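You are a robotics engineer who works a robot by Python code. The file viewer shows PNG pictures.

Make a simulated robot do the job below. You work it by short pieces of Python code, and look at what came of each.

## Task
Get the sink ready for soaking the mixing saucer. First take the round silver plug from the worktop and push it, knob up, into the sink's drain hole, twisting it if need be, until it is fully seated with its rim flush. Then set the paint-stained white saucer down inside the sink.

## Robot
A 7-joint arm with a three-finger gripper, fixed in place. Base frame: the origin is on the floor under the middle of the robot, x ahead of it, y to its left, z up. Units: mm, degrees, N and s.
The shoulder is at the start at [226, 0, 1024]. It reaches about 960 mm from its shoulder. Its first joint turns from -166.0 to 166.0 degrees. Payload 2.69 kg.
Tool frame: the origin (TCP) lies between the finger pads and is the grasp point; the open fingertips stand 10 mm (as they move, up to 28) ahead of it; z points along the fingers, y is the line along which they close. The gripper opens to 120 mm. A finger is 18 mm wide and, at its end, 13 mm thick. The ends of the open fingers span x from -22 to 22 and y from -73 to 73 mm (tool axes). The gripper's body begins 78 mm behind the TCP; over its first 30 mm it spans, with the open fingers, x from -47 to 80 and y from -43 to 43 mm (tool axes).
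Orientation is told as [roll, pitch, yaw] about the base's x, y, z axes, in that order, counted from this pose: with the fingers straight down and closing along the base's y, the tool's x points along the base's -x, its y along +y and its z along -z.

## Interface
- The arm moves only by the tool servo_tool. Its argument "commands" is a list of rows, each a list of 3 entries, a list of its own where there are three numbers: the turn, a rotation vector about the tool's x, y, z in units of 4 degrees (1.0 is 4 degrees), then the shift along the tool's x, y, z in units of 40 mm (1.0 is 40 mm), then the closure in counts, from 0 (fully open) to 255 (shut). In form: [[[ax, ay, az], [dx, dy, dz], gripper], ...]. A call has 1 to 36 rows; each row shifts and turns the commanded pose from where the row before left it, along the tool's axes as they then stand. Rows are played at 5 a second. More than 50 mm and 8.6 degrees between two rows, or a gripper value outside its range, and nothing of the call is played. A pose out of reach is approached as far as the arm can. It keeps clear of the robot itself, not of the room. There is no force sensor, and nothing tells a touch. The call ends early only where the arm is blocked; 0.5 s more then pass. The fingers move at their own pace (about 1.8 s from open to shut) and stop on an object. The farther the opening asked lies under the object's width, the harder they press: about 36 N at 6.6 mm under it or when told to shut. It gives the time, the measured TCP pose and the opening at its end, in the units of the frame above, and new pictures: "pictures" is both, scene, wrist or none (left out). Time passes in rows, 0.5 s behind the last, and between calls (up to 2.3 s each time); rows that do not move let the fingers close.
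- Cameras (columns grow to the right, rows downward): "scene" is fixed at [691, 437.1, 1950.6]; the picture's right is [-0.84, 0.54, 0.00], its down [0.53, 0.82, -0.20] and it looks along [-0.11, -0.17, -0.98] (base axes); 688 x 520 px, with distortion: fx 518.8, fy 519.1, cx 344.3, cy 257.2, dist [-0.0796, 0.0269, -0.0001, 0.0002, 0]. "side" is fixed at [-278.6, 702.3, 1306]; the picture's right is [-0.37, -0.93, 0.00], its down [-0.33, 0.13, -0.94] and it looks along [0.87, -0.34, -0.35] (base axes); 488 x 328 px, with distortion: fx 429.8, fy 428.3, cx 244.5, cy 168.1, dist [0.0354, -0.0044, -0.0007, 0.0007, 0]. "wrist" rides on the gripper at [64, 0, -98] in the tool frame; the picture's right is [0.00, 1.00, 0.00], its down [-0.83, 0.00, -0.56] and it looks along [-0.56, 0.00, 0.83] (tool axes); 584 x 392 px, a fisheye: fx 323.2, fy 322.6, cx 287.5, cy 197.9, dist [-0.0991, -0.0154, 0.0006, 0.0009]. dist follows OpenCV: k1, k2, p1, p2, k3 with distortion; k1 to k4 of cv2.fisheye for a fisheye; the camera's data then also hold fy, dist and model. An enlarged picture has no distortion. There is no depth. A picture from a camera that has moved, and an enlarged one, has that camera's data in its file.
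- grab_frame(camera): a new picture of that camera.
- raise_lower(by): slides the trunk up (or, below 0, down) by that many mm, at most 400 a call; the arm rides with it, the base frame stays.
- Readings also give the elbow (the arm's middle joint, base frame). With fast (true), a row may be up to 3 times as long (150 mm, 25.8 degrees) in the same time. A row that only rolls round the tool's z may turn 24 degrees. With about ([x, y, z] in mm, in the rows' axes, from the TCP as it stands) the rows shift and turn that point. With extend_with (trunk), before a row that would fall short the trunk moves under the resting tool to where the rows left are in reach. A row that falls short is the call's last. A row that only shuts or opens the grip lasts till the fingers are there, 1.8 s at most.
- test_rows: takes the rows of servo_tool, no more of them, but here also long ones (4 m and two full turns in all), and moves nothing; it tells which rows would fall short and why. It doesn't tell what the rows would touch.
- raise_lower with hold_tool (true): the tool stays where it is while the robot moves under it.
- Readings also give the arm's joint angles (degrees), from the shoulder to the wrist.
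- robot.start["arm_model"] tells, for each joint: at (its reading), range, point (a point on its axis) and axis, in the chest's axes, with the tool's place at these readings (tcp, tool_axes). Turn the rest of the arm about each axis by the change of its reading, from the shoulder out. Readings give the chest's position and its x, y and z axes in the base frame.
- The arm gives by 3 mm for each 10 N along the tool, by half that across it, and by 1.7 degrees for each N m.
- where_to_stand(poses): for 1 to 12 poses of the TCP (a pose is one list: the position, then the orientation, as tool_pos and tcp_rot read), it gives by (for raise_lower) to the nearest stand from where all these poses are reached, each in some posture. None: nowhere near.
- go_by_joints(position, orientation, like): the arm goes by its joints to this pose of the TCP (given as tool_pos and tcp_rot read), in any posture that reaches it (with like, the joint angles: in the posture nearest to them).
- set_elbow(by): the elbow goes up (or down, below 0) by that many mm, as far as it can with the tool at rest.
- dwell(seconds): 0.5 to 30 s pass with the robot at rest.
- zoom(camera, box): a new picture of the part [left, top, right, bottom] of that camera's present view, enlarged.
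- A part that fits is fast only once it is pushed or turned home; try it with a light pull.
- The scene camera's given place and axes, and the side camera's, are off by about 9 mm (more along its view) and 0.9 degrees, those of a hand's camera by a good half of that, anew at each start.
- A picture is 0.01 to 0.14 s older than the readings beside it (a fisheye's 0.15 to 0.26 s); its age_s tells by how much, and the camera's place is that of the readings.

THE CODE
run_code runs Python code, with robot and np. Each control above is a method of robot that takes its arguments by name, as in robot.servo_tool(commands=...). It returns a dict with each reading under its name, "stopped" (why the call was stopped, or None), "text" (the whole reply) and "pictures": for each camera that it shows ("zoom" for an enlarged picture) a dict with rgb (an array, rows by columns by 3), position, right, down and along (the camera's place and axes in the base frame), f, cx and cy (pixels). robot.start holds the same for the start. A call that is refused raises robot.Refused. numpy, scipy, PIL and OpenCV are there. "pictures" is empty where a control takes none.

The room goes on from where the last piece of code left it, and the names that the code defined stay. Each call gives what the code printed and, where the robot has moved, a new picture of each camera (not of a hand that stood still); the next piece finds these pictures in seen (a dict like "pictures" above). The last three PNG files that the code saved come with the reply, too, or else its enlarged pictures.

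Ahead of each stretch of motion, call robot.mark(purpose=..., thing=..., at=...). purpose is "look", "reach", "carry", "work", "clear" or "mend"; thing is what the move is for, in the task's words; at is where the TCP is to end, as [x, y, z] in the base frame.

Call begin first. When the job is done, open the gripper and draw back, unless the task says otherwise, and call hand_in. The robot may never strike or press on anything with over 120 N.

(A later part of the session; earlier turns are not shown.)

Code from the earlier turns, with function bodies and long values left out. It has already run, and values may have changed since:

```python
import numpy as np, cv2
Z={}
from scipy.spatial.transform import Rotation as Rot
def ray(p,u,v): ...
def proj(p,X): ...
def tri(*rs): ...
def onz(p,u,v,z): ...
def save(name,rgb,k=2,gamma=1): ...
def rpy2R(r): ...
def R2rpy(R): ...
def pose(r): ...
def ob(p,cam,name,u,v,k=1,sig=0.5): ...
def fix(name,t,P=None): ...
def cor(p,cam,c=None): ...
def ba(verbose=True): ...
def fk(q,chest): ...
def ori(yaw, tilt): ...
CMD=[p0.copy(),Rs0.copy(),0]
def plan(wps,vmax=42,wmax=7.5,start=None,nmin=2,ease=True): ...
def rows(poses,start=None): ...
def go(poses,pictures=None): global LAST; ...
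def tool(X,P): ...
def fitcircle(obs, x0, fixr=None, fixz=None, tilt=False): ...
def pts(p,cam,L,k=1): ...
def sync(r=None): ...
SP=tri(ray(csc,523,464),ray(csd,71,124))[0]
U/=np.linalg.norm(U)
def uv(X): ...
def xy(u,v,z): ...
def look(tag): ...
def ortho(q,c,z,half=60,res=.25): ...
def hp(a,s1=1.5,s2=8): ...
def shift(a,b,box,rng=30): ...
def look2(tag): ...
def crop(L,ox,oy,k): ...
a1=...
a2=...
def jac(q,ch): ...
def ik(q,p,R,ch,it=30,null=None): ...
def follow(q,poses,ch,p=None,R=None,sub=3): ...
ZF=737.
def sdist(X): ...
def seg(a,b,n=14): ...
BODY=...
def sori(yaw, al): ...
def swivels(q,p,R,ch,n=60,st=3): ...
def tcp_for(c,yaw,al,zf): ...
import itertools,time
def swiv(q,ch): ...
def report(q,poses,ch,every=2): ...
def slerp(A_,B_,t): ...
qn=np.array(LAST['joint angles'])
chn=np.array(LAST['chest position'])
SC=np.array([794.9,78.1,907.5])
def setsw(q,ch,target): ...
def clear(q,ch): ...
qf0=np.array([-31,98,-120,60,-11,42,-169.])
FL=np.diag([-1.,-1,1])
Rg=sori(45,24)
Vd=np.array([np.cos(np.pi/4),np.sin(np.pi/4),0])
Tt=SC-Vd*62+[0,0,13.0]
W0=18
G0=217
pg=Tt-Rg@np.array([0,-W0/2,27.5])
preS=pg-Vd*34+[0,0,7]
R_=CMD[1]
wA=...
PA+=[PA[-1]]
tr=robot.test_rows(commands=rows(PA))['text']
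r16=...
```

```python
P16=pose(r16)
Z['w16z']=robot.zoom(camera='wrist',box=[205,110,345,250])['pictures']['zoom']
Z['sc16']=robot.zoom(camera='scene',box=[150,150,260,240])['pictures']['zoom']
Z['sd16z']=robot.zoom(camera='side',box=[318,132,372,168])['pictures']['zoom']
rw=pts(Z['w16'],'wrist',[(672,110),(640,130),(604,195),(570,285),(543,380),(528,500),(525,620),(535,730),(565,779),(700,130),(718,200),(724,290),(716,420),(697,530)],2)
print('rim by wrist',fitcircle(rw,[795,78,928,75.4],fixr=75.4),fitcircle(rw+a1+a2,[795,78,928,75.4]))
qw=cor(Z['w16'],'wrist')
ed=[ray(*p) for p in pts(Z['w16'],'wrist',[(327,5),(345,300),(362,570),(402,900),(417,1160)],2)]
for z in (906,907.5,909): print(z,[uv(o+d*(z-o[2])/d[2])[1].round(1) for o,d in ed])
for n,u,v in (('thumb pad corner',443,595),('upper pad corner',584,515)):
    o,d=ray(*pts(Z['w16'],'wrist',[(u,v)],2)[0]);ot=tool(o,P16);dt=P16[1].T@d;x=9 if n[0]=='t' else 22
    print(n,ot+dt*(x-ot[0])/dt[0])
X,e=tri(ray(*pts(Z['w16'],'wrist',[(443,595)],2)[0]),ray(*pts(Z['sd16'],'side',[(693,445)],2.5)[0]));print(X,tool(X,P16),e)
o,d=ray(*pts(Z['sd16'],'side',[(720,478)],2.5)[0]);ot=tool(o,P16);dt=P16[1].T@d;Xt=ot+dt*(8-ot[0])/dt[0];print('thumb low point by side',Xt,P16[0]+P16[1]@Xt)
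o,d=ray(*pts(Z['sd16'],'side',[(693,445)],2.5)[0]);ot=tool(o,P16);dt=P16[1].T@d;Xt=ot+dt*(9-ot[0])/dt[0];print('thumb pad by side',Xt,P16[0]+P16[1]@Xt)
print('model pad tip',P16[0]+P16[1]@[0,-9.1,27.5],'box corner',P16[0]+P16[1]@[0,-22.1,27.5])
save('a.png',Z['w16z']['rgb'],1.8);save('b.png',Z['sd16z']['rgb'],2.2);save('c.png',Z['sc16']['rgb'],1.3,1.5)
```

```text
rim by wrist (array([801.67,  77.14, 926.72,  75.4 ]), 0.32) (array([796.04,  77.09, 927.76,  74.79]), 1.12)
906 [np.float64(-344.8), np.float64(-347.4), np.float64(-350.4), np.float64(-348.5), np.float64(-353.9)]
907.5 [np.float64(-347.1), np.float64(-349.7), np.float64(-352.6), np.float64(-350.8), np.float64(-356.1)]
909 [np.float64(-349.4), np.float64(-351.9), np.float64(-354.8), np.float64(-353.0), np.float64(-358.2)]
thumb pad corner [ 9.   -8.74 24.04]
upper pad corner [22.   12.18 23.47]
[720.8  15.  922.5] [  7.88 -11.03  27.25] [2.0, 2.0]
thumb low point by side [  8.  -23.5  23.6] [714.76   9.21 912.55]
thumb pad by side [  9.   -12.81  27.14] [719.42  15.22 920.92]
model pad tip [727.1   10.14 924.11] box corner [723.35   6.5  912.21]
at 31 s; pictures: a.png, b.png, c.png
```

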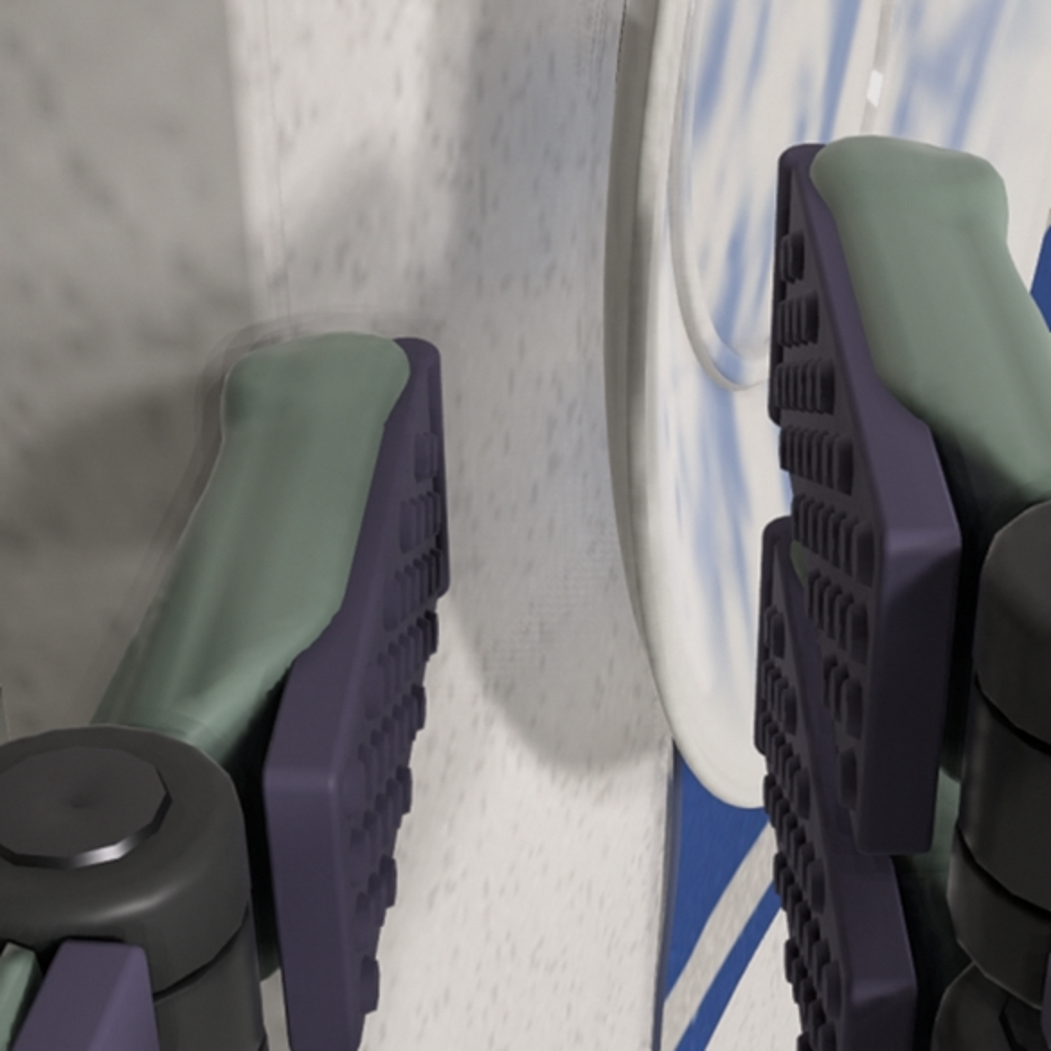

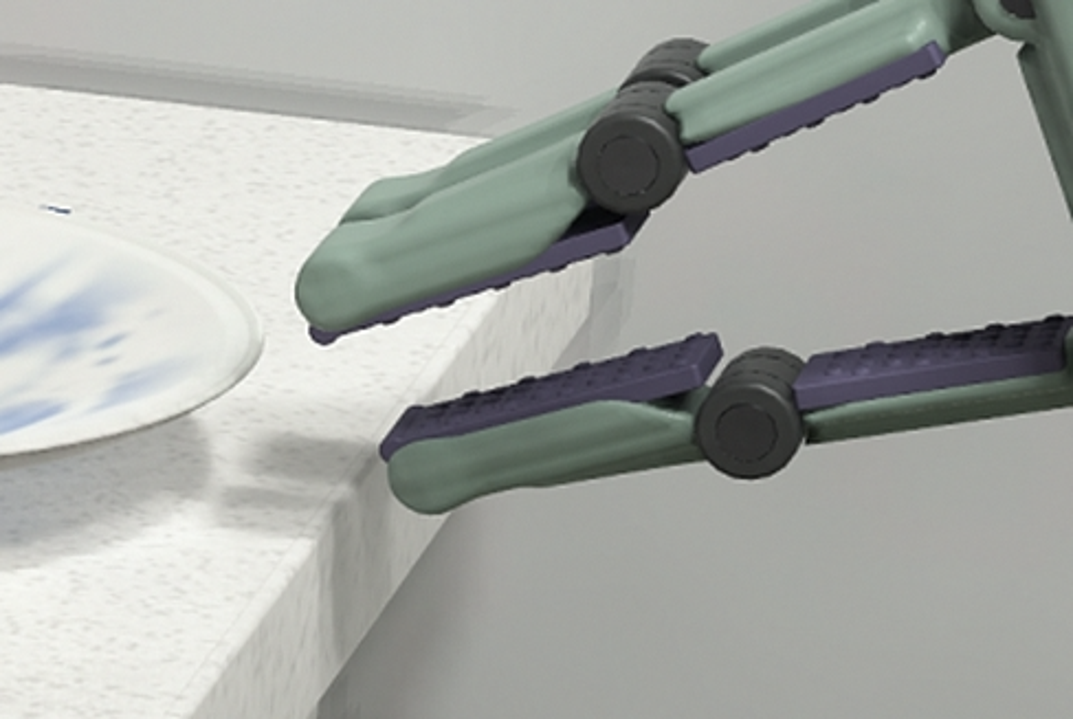

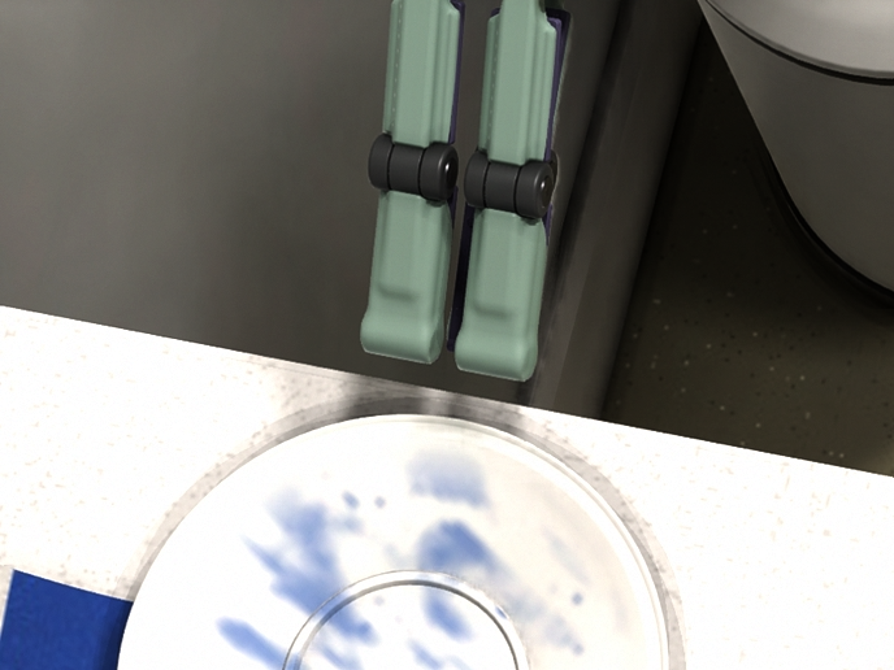

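```python
def T2(a,b): 
    X,e=tri(ray(*pts(Z['sc16'],'scene',[a],1.3)[0]),ray(*pts(Z['sd16z'],'side',[b],2.2)[0]));return X,e,tool(X,P16),uv(X)
print('knuckle face',T2((545,185),(626,163)))
print('upper tip side',T2((534,366),(318,290)))
print('pad rear corner',T2((553,212),(630,240)))
for n,p in (('left edge',(361,335)),('right edge',(538,350)),('gap',(447,345)),('tipL',(400,359)),('tipR',(492,377))):
    X=onz(*pts(Z['sc16'],'scene',[p],1.3)[0],944);print(n,uv(X),tool(X,P16))
rr=pts(Z['sc16'],'scene',[(420,414),(300,436),(520,440),(600,500),(200,510),(135,600),(660,620)],1.3)
print(fitcircle(rr,[795,78,928,75.4],fixz=928))
for xx_ in (9,13,15):
  for n,p in (('thumb pad',(385,456)),('thumb low',(432,514)),('thumb nose',(388,478))):
    o,d=ray(*pts(Z['sd16z'],'side',[p],2.2)[0]);ot=tool(o,P16);dt=P16[1].T@d;Xt=ot+dt*(xx_-ot[0])/dt[0];print(xx_,n,Xt,uv(P16[0]+P16[1]@Xt))
```

```text
knuckle face (array([687.5,  -0.1, 972.3]), [0.9, 0.9], array([ 21.15,  20.74, -24.04]), array([-607.24, -390.96,  972.3 ]))
upper tip side (array([716.2,  31. , 948.4]), [0.1, 0.1], array([22.61, 15.84, 24.29]), array([-605.6 , -348.67,  948.4 ]))
pad rear corner (array([688.6,  -0.1, 959.9]), [1.4, 1.4], array([ 20.29,   9.7 , -18.35]), array([-608.02, -390.19,  959.9 ]))
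left edge [-655.16 -349.41  944.  ] [-26.98  11.83  25.23]
right edge [-607.04 -354.56  944.  ] [21.15  9.46 20.67]
gap [-631.59 -351.16  944.  ] [-3.4  10.98 23.7 ]
tipL [-643.11 -344.84  944.  ] [-14.93  13.59  29.46]
tipR [-617.43 -344.7   944.  ] [10.76 13.48 29.66]
(array([793.9 ,  76.51, 928.  ,  73.42]), 0.42)
9 thumb pad [  9.   -13.3   27.23] [-619.02 -357.69  920.44]
9 thumb low [  9.   -23.55  23.53] [-618.97 -365.19  912.55]
9 thumb nose [  9.   -16.59  27.9 ] [-619.   -358.39  917.16]
13 thumb pad [ 13.   -12.42  26.07] [-615.03 -358.41  921.74]
13 thumb low [ 13.   -22.64  22.38] [-614.98 -365.88  913.87]
13 thumb nose [ 13.   -15.7   26.74] [-615.01 -359.11  918.47]
15 thumb pad [ 15.   -11.99  25.49] [-613.04 -358.76  922.39]
15 thumb low [ 15.   -22.18  21.81] [-612.98 -366.23  914.53]
15 thumb nose [ 15.   -15.26  26.16] [-613.01 -359.46  919.12]
at 31 s; pictures: none, as the robot has not moved
```

```python
r16b=robot.dwell(seconds=0.5);LAST=r16b;print(r16b['text'])
Z['w16y']=robot.zoom(camera='wrist',box=[205,110,345,250])['pictures']['zoom']
Z['sd16y']=robot.zoom(camera='side',box=[318,132,372,168])['pictures']['zoom']
print(shift(Z['w16z']['rgb'],Z['w16y']['rgb'],(320,40,420,250),30),shift(Z['sd16z']['rgb'],Z['sd16y']['rgb'],(170,150,380,240),20))
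save('a.png',Z['w16y']['rgb'],1.8)
```

```text
clock: 31.1
tool_pos: [711.8, -4.9, 944.0]
tcp_rot: [66.2, 0.4, -45.1]
grip_width: 18.4
joint angles: [84.5, 60.2, -71.4, 129.8, -94.2, 56.5, -98.8]
elbow: [288.7, -313.9, 857.7]
trunk travel left (down, up): [-601.0, 13.0]
chest position: [124.6, -0.0, 1026.2]
chest axes: [[1.0, 0.0, 0.0], [0.0, 1.0, 0.0], [0.0, 0.0, 1.0]]
(22, -19, 0.48) (0, -1, 0.99)
at 31 s; pictures: scene, wrist, side, a.png
```

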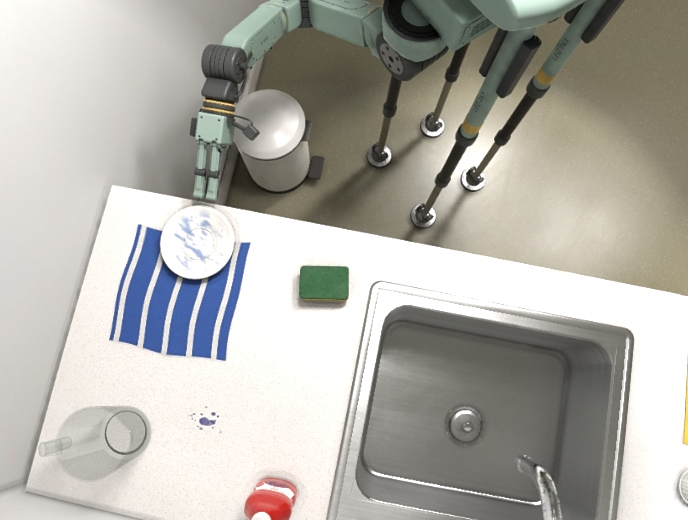

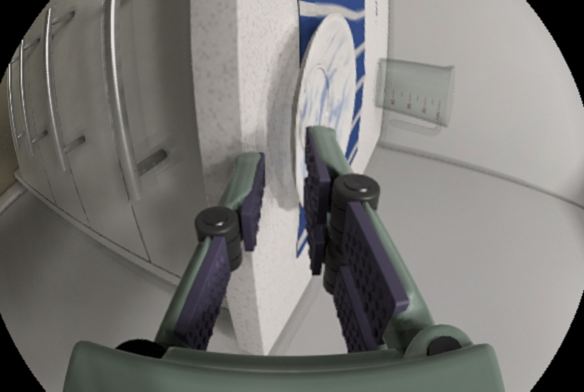

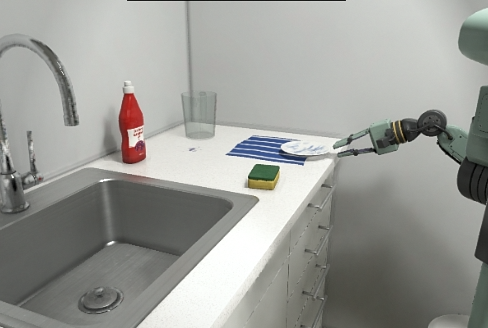

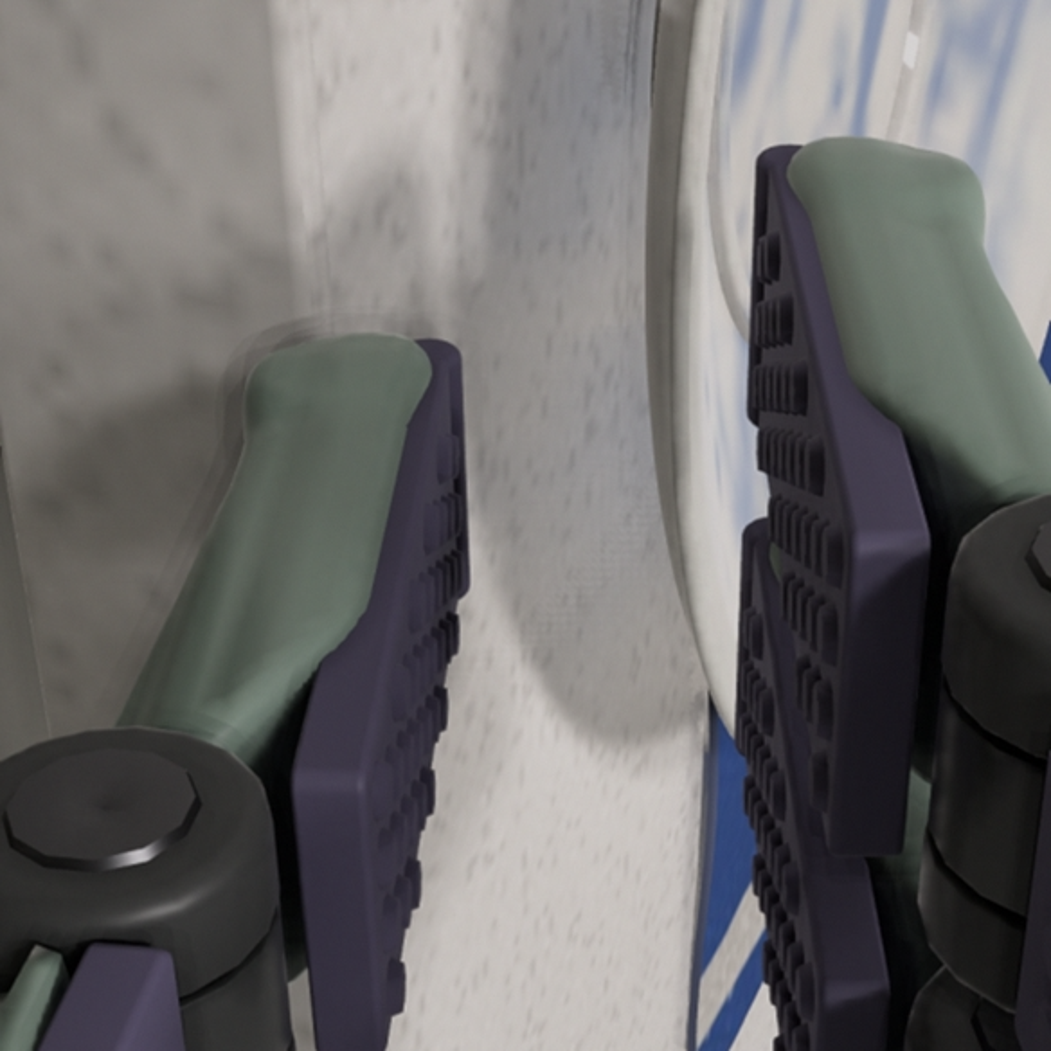

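```python
b=CMD[0].copy()
PP=[(b+Vd*a+U*2*min(1,a/20)-[0,0,dz],Rg,G0) for a,dz in ((7,0),(18,0),(28,.3),(34,.7),(36,.8),(36,.8),(36,.8))]
r17=go(PP)
def looks(tag):
    Z['w'+tag]=robot.zoom(camera='wrist',box=[205,100,365,260])['pictures']['zoom']
    Z['sd'+tag]=robot.zoom(camera='side',box=[276,120,366,180])['pictures']['zoom']
    Z['sc'+tag]=robot.zoom(camera='scene',box=[130,165,275,290])['pictures']['zoom']
    save('a.png',Z['w'+tag]['rgb'],1.8);save('b.png',Z['sd'+tag]['rgb'],2.4);save('c.png',Z['sc'+tag]['rgb'],1.2,1.5)
looks('17')
```

```text
clock: 32.6
tool_pos: [735.9, 23.0, 943.9]
tcp_rot: [66.1, 0.2, -44.8]
grip_width: 18.4
joint angles: [78.5, 61.8, -71.7, 127.5, -98.8, 54.5, -94.5]
elbow: [321.4, -310.2, 865.6]
joints allow a turn about the tool's z of: [270.0, -80.0]
trunk travel left (down, up): [-601.0, 13.0]
chest position: [124.6, -0.0, 1026.2]
chest axes: [[1.0, 0.0, 0.0], [0.0, 1.0, 0.0], [0.0, 0.0, 1.0]]
rows 7 stopped None err [ 0.02  1.09 -2.21] [0.21 0.07 0.2 ]
at 33 s; pictures: scene, wrist, side, a.png, b.png, c.png
```

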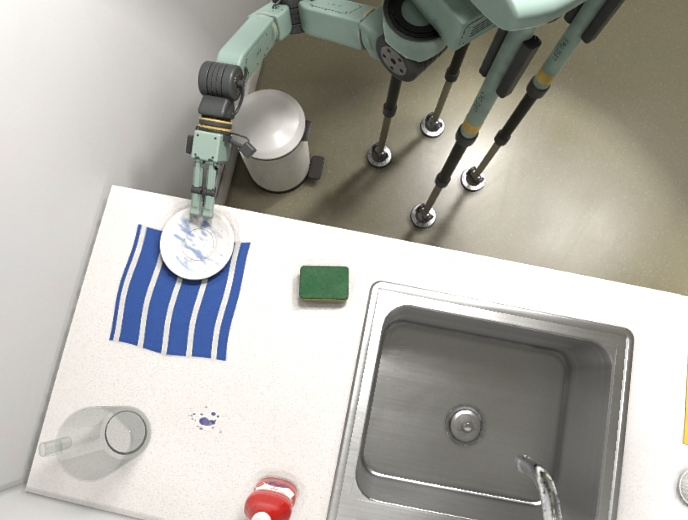

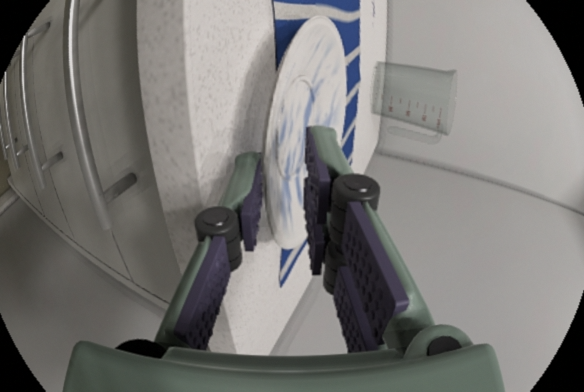

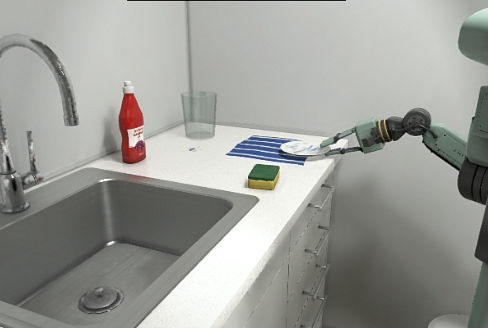

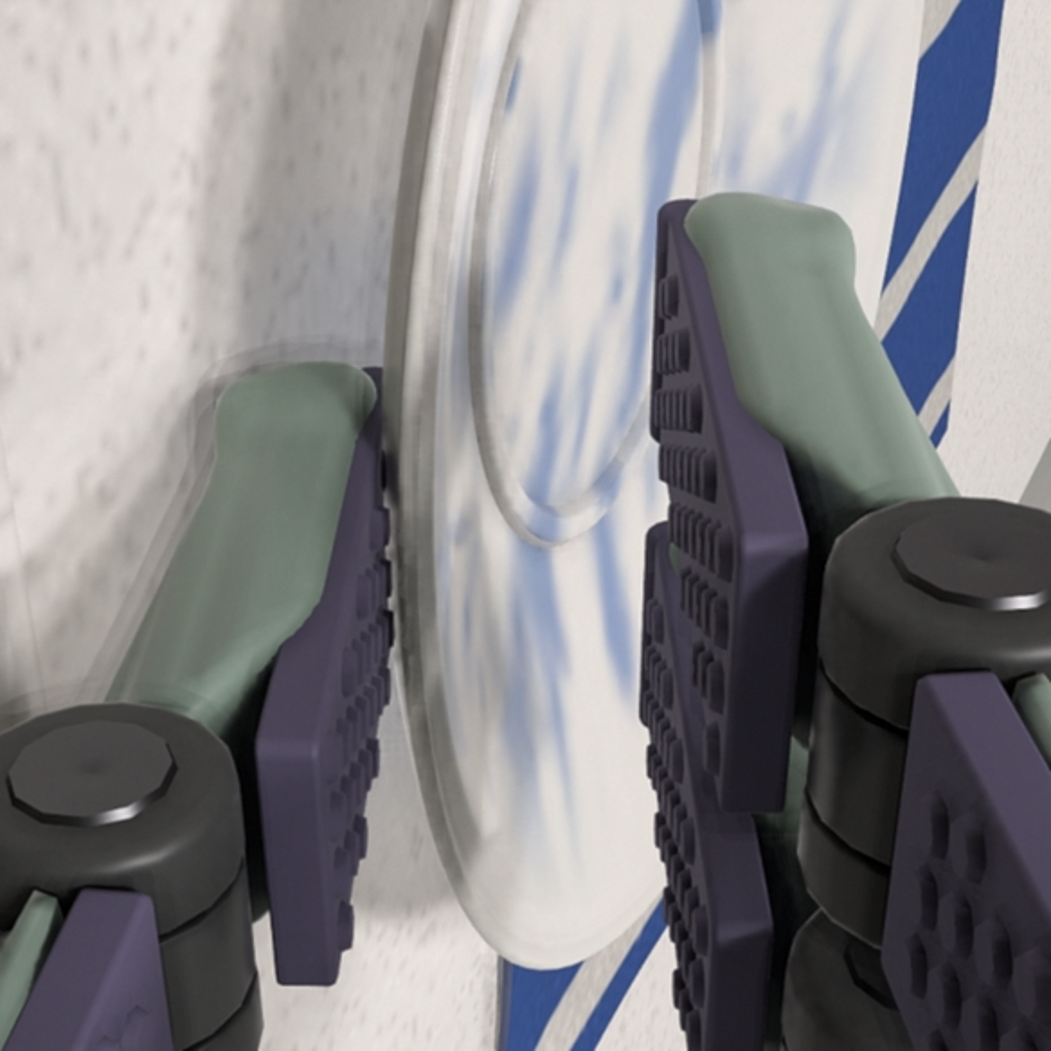

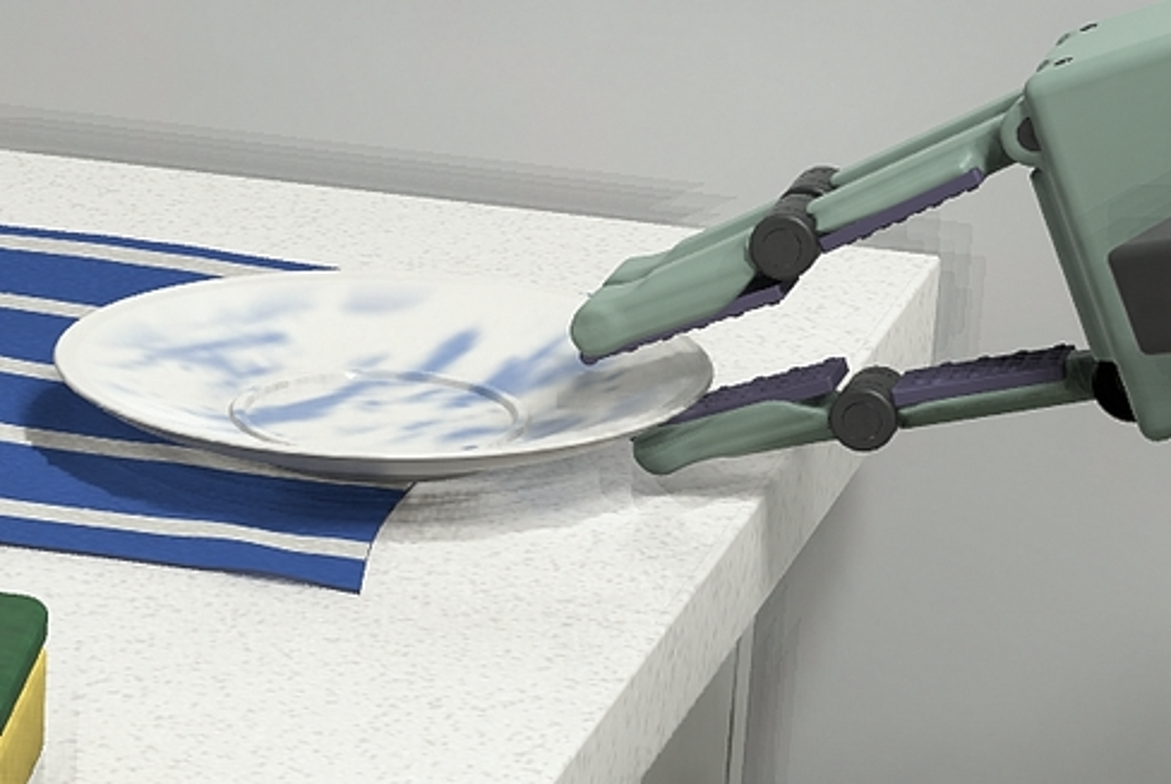

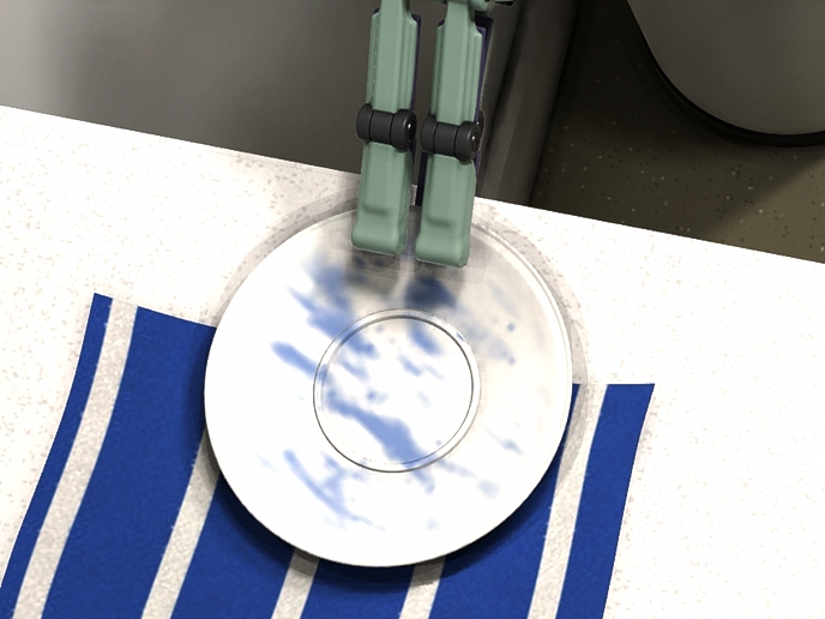

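```python
b=CMD[0].copy()
r18=go([(b-[0,0,1],Rg,235),(b-[0,0,1.5],Rg,255),(b-[0,0,1.5],Rg,255),(b-[0,0,1.5],Rg,255)])
if 1<r18['grip_width']<9:
    robot.mark(purpose='carry',thing='paint-stained white saucer into the sink',at=[490.,735.,770.])
    r18=go([(b+[0,0,dz],Rg,255) for dz in (3,12,24,32,35,35,35)])
looks('18')
```

```text
clock: 34.2
tool_pos: [735.6, 21.8, 943.9]
tcp_rot: [66.1, 0.2, -44.8]
grip_width: 3.4
joint angles: [78.5, 61.7, -71.9, 127.5, -98.9, 54.5, -94.6]
elbow: [321.6, -305.9, 861.0]
joints allow a turn about the tool's z of: [270.0, -80.0]
trunk travel left (down, up): [-601.0, 13.0]
chest position: [124.6, -0.0, 1026.2]
chest axes: [[1.0, 0.0, 0.0], [0.0, 1.0, 0.0], [0.0, 0.0, 1.0]]
rows 4 stopped None err [-0.28 -0.11 -0.71] [0.21 0.07 0.2 ]
clock: 35.7
tool_pos: [736.1, 21.1, 979.3]
tcp_rot: [66.1, -0.1, -45.0]
grip_width: 3.4
joint angles: [76.3, 65.6, -67.4, 126.9, -96.2, 55.8, -91.8]
elbow: [333.9, -313.9, 891.8]
joints allow a turn about the tool's z of: [270.0, -80.0]
trunk travel left (down, up): [-601.0, 13.0]
chest position: [124.7, -0.0, 1026.2]
chest axes: [[1.0, 0.0, -0.0002], [0.0, 1.0, 0.0], [0.0002, 0.0, 1.0]]
rows 7 stopped None err [ 0.22 -0.81 -1.81] [-0.   -0.14  0.  ]
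at 36 s; pictures: scene, wrist, side, a.png, b.png, c.png
```

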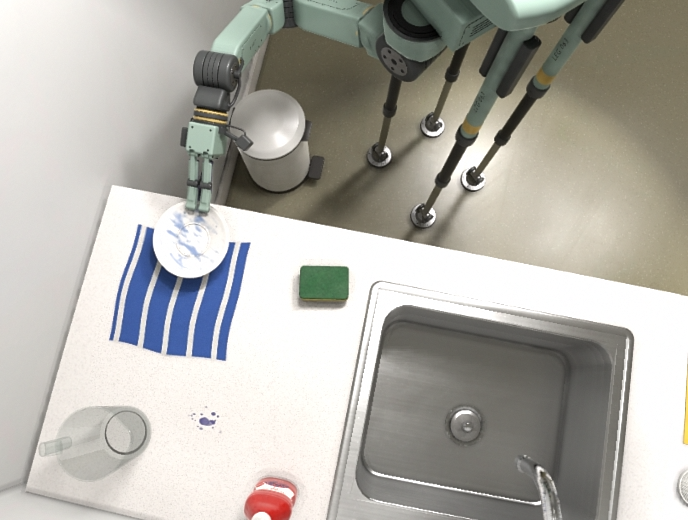

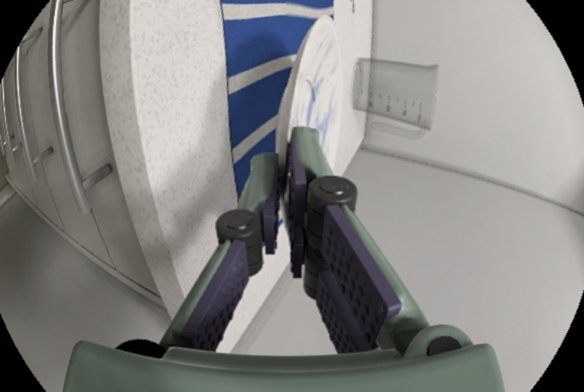

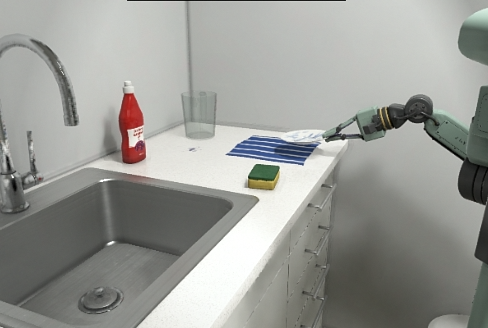

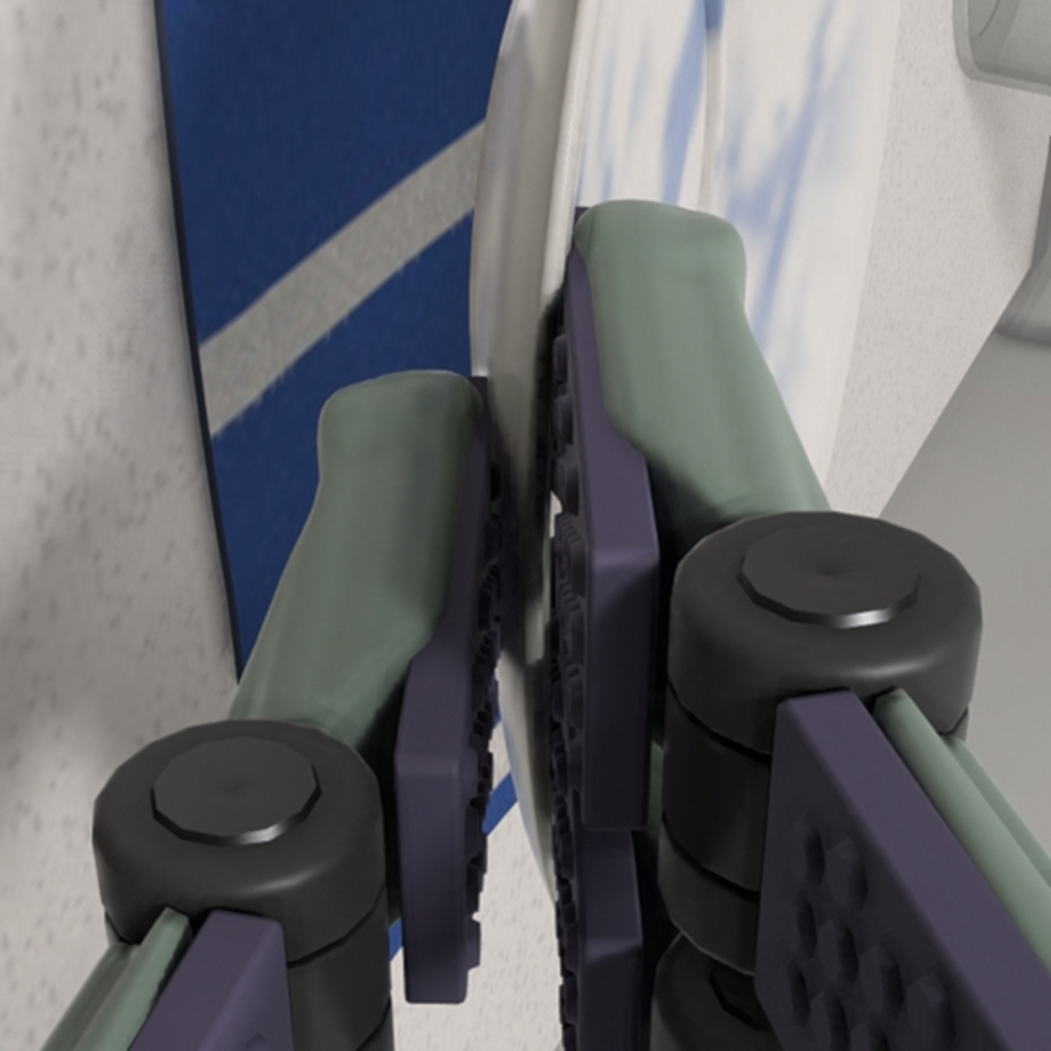

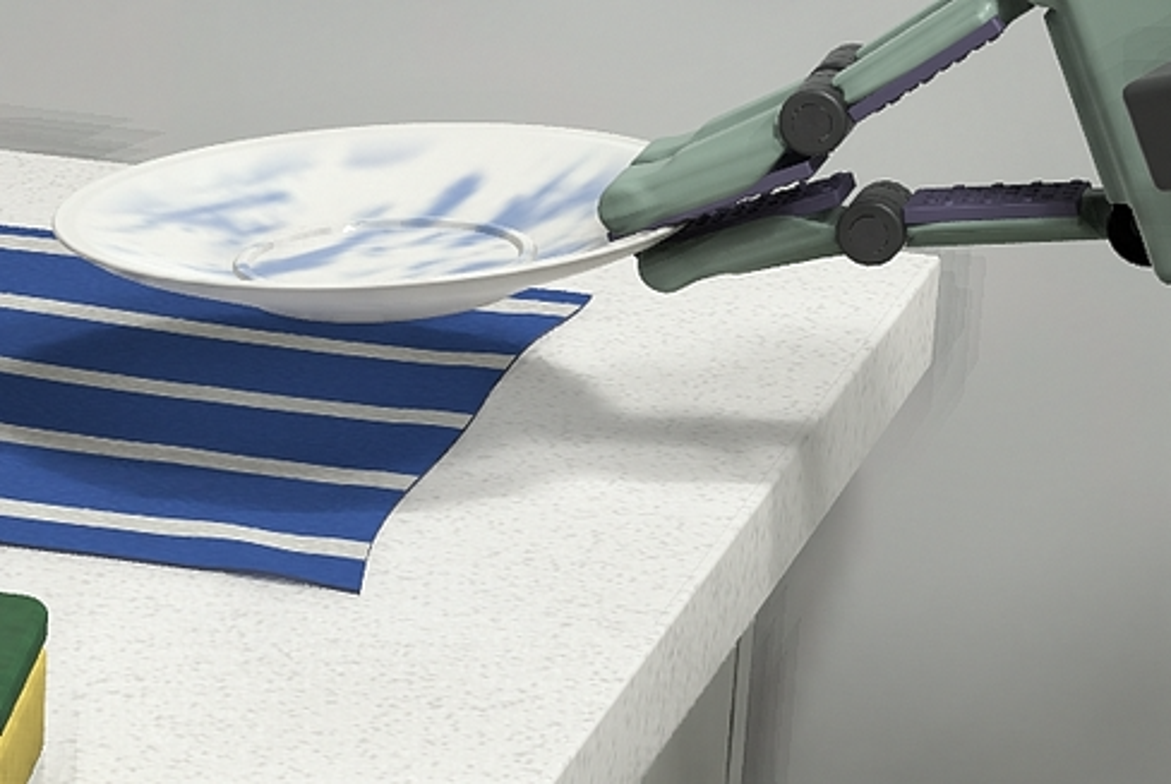

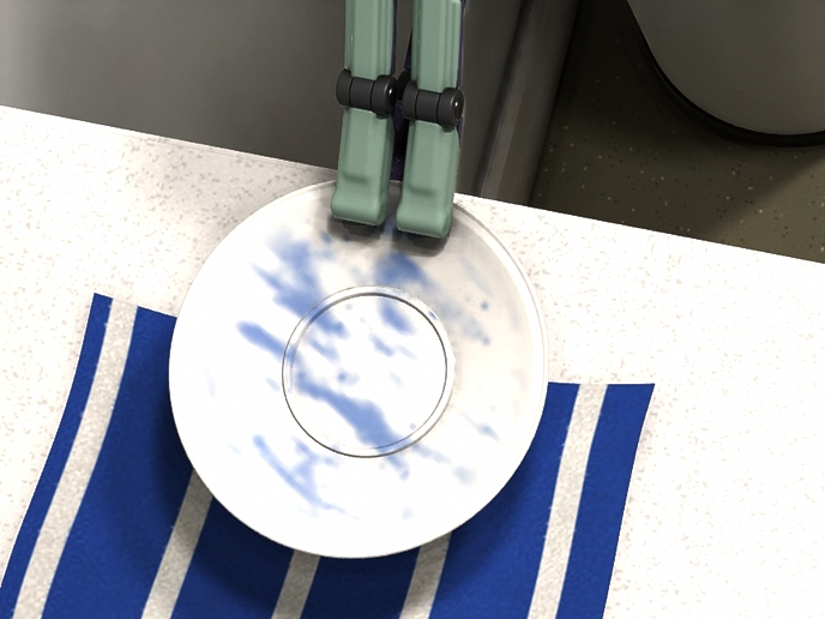

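```python
P18=pose(r18)
c1=pts(Z['sc18'],'scene',[(169,370),(548,375),(350,558),(225,235),(178,315),(515,260),(192,465),(290,548),(447,535),(520,465),(300,190)],1.2)
c2=pts(Z['sd18'],'side',[(52,218),(100,178),(200,143),(330,126),(450,122),(560,126),(630,137),(120,266),(240,285),(350,289),(470,278),(580,256)],2.4)
rf,e=fitcircle(c1+c2,[795,78,965,75],tilt=True);print(rf,e)
Qs=Rot.from_rotvec(np.radians([rf[4],rf[5],0])).as_matrix();nS=Qs[:,2]
print('lean far-side-down',np.degrees(np.arcsin(nS@Vd)),'sideways',np.degrees(np.arcsin(nS@U)))
cT=tool(rf[:3],P18);nT=P18[1].T@nS;print(cT,nT)
W18=Z['w18']
```

```text
[798.66  79.86 965.4   74.84  -4.39   3.78] 0.33
lean far-side-down 5.7729174087620265 sideways 0.42470693166806306
[-2.66 22.04 84.07] [ 0.01  0.95 -0.31]
at 36 s; pictures: none, as the robot has not moved
```

```python
sync();qn=np.array(LAST['joint angles']);chn=np.array(LAST['chest position'])
ex=np.array([1.,0,0]);ex=ex-nT*(ex@nT);ex/=np.linalg.norm(ex);fT=np.cross(ex,nT);fT*=np.sign(fT[2])
th=np.linspace(0,2*np.pi,36,endpoint=False)
RIM=cT+75.4*(np.outer(np.cos(th),ex)+np.outer(np.sin(th),fT));FOOT=cT-nT*20.3+32*(np.outer(np.cos(th),ex)+np.outer(np.sin(th),fT))
SAU=np.vstack([RIM-nT*2,FOOT]);footfar=cT-nT*20.3+32*fT
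YAW,AL=110,37
Rf=sori(YAW,AL);dF=np.array([np.cos(np.radians(YAW)),np.sin(np.radians(YAW)),0])
Cf=xy(128,22,737.);ptouch=Cf+dF*32-Rf@footfar;print('touch TCP',ptouch,uv(ptouch),'lean',np.degrees(np.arcsin((Rf@nT)@dF)))
hov=ptouch+[0,0,165]-dF*12
sponge=np.array([630,287,945.])
wB=[(CMD[0]+[-12,18,30],Rg,255),(xy(-470,-300,1032),sori(58,24),255),(xy(-250,-180,1030),sori(85,27),255),(xy(-60,-70,1000),sori(104,33),255),(hov,Rf,255)]
PB=plan(wB,vmax=36,wmax=6);PB+=[PB[-1]]
q3=report(qn,PB,chn,3)
print('saucer clearance',[round(sdist(p+SAU@R.T).min()) for p,R,g in PB]);print('sponge',min(np.linalg.norm(p+np.vstack([SAU,BODY])@R.T-sponge,axis=1).min() for p,R,g in PB))
print('spout',min(np.linalg.norm(p+np.vstack([SAU,BODY,[[0,43,-110],[0,43,-78],[0,43,-142],[0,35,-180]]])@R.T-SP,axis=1).min() for p,R,g in PB))
print(fk(q3,chn)[2][3]);q4=setsw(q3,chn,0);print(q4.round(),swiv(q4,chn),fk(q4,chn)[2][3])
PD=plan([(ptouch+[0,0,60],Rf,255),(ptouch-[0,0,33],Rf,255)],start=[hov,Rf,255],vmax=30);_=report(q4,PD,chn,2)
print(robot.test_rows(commands=rows(PB))['text'])
```

```text
touch TCP [480.44 742.73 799.55] [ 63.86 -11.09 799.55] lean 18.87268309091568
0 [-621. -341.  991.] [ 76.  67. -66. 127. -96.  56. -90.] e0.0 sw122 body 111 fore 229
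3 [-538. -322. 1027.] [ 70.  71. -63. 133. -94.  57. -82.] e0.0 sw119 body 126 fore 240
6 [-434. -284. 1032.] [ 59.  75. -63. 136. -96.  55. -75.] e0.0 sw115 body 118 fore 218
9 [-339. -232. 1031.] [ 44.  79. -65. 132. -97.  53. -74.] e0.0 sw111 body 119 fore 183
12 [-245. -177. 1030.] [ 27.  83. -67. 122. -95.  51. -79.] e0.0 sw108 body 120 fore 141
15 [-152. -122. 1019.] [ 10.  86. -70. 109. -92.  50. -86.] e0.0 sw105 fore 102 fore 102
18 [ -60.  -70. 1000.] [ -7.  86. -71.  90. -86.  52. -99.] e0.0 sw106 elbow 61 fore 77
21 [ 30. -26. 973.] [ -24.   87.  -73.   71.  -83.   54. -109.] e0.0 sw106 elbow 50 fore 77
24 [ 53. -16. 965.] [ -29.   88.  -73.   64.  -82.   54. -112.] e0.0 sw106 spout 45 fore 76
saucer clearance [46, 65, 75, 82, 86, 87, 86, 85, 84, 79, 77, 77, 80, 89, 103, 115, 128, 127, 112, 95, 79, 66, 55, 49, 49]
sponge 54.7610062442324
spout 59.669285873607414
[ 523.34  204.07 1021.67]
[ -40.  124. -141.   64.   19.   33. -159.] 31.564178893506135 [ 451.09  220.19 1202.6 ]
0 [ 54. -15. 955.] [ -40.  123. -141.   64.   19.   33. -159.] e0.0 sw32 spout 52 fore 173
2 [ 62. -12. 903.] [ -41.  117. -141.   64.   19.   29. -163.] e0.0 sw34 spout 89 fore 135
4 [ 64. -11. 844.] [ -41.  111. -139.   63.   18.   26. -167.] e0.0 sw37 fore 89 fore 89
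6 [ 64. -11. 788.] [ -41.  105. -138.   61.   18.   23. -171.] e0.0 sw41 fore 49 fore 49
8 [ 64. -11. 767.] [ -41.  102. -137.   59.   16.   23. -172.] e0.0 sw43 fore 33 fore 33
every row is in reach
at 36 s; pictures: scene, wrist, side
```

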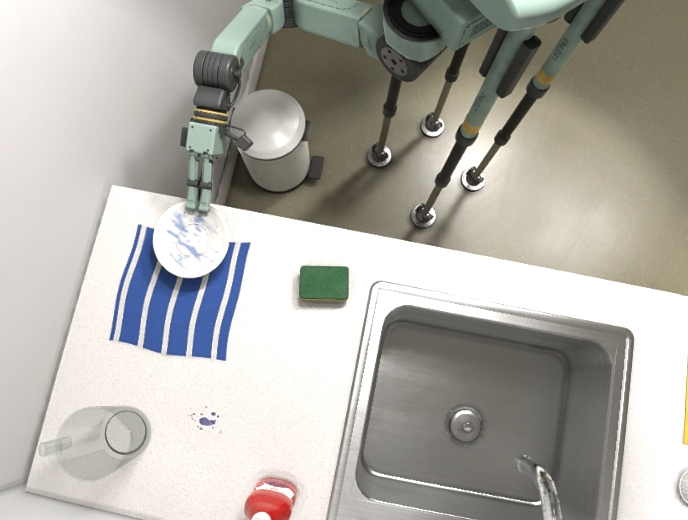

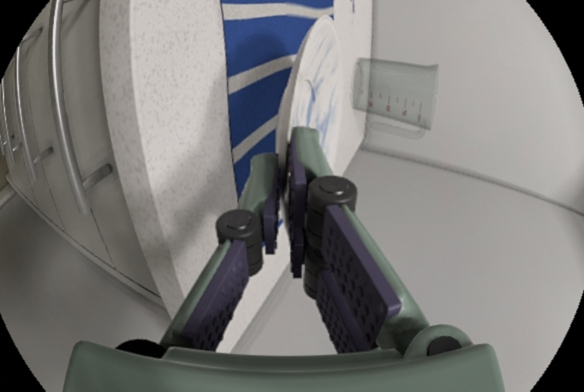

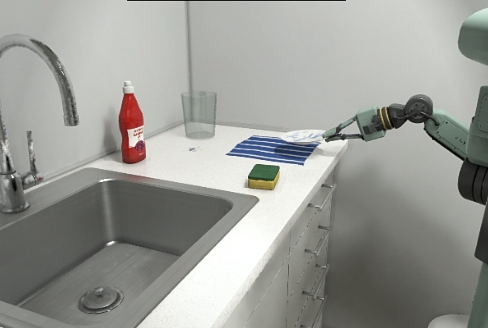

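```python
robot.mark(purpose='carry',thing='paint-stained white saucer into the sink',at=[float(x) for x in (ptouch-[0,0,33]).round()])
r19=go(PB)
print(clear(np.array(r19['joint angles']),np.array(r19['chest position'])))
Z['w19']=robot.zoom(camera='wrist',box=[205,100,365,260])['pictures']['zoom']
Z['sd19']=robot.zoom(camera='side',box=[0,80,300,280])['pictures']['zoom']
save('a.png',Z['w19']['rgb'],1.8);save('b.png',Z['sd19']['rgb'],2.4)
```

```text
clock: 41.1
tool_pos: [484.7, 730.9, 967.0]
tcp_rot: [53.1, -0.4, 19.8]
grip_width: 3.4
joint angles: [-29.1, 89.2, -73.0, 64.0, -80.9, 54.4, -111.7]
elbow: [523.5, 206.4, 1019.4]
joints allow a turn about the tool's z of: [330.0, -60.0]
trunk travel left (down, up): [-601.0, 13.0]
chest position: [126.0, -0.2, 1016.6]
chest axes: [[1.0, 0.0001, -0.0001], [-0.0001, 1.0, -0.0001], [0.0001, 0.0001, 1.0]]
rows 25 stopped None err [ 0.15 -0.56  2.45] [ 0.23 -0.34 -0.2 ]
{'fore': np.float64(77.20220111415688), 'wrist': np.float64(173.62400650939142), 'neck': np.float64(171.91782811546895), 'elbow': np.float64(50.2078829752932), 'upper': np.float64(71.64246184408147), 'body': np.float64(136.179586149903), 'spout': np.float64(41.741893633782276)}
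at 41 s; pictures: scene, wrist, side, a.png, b.png
```

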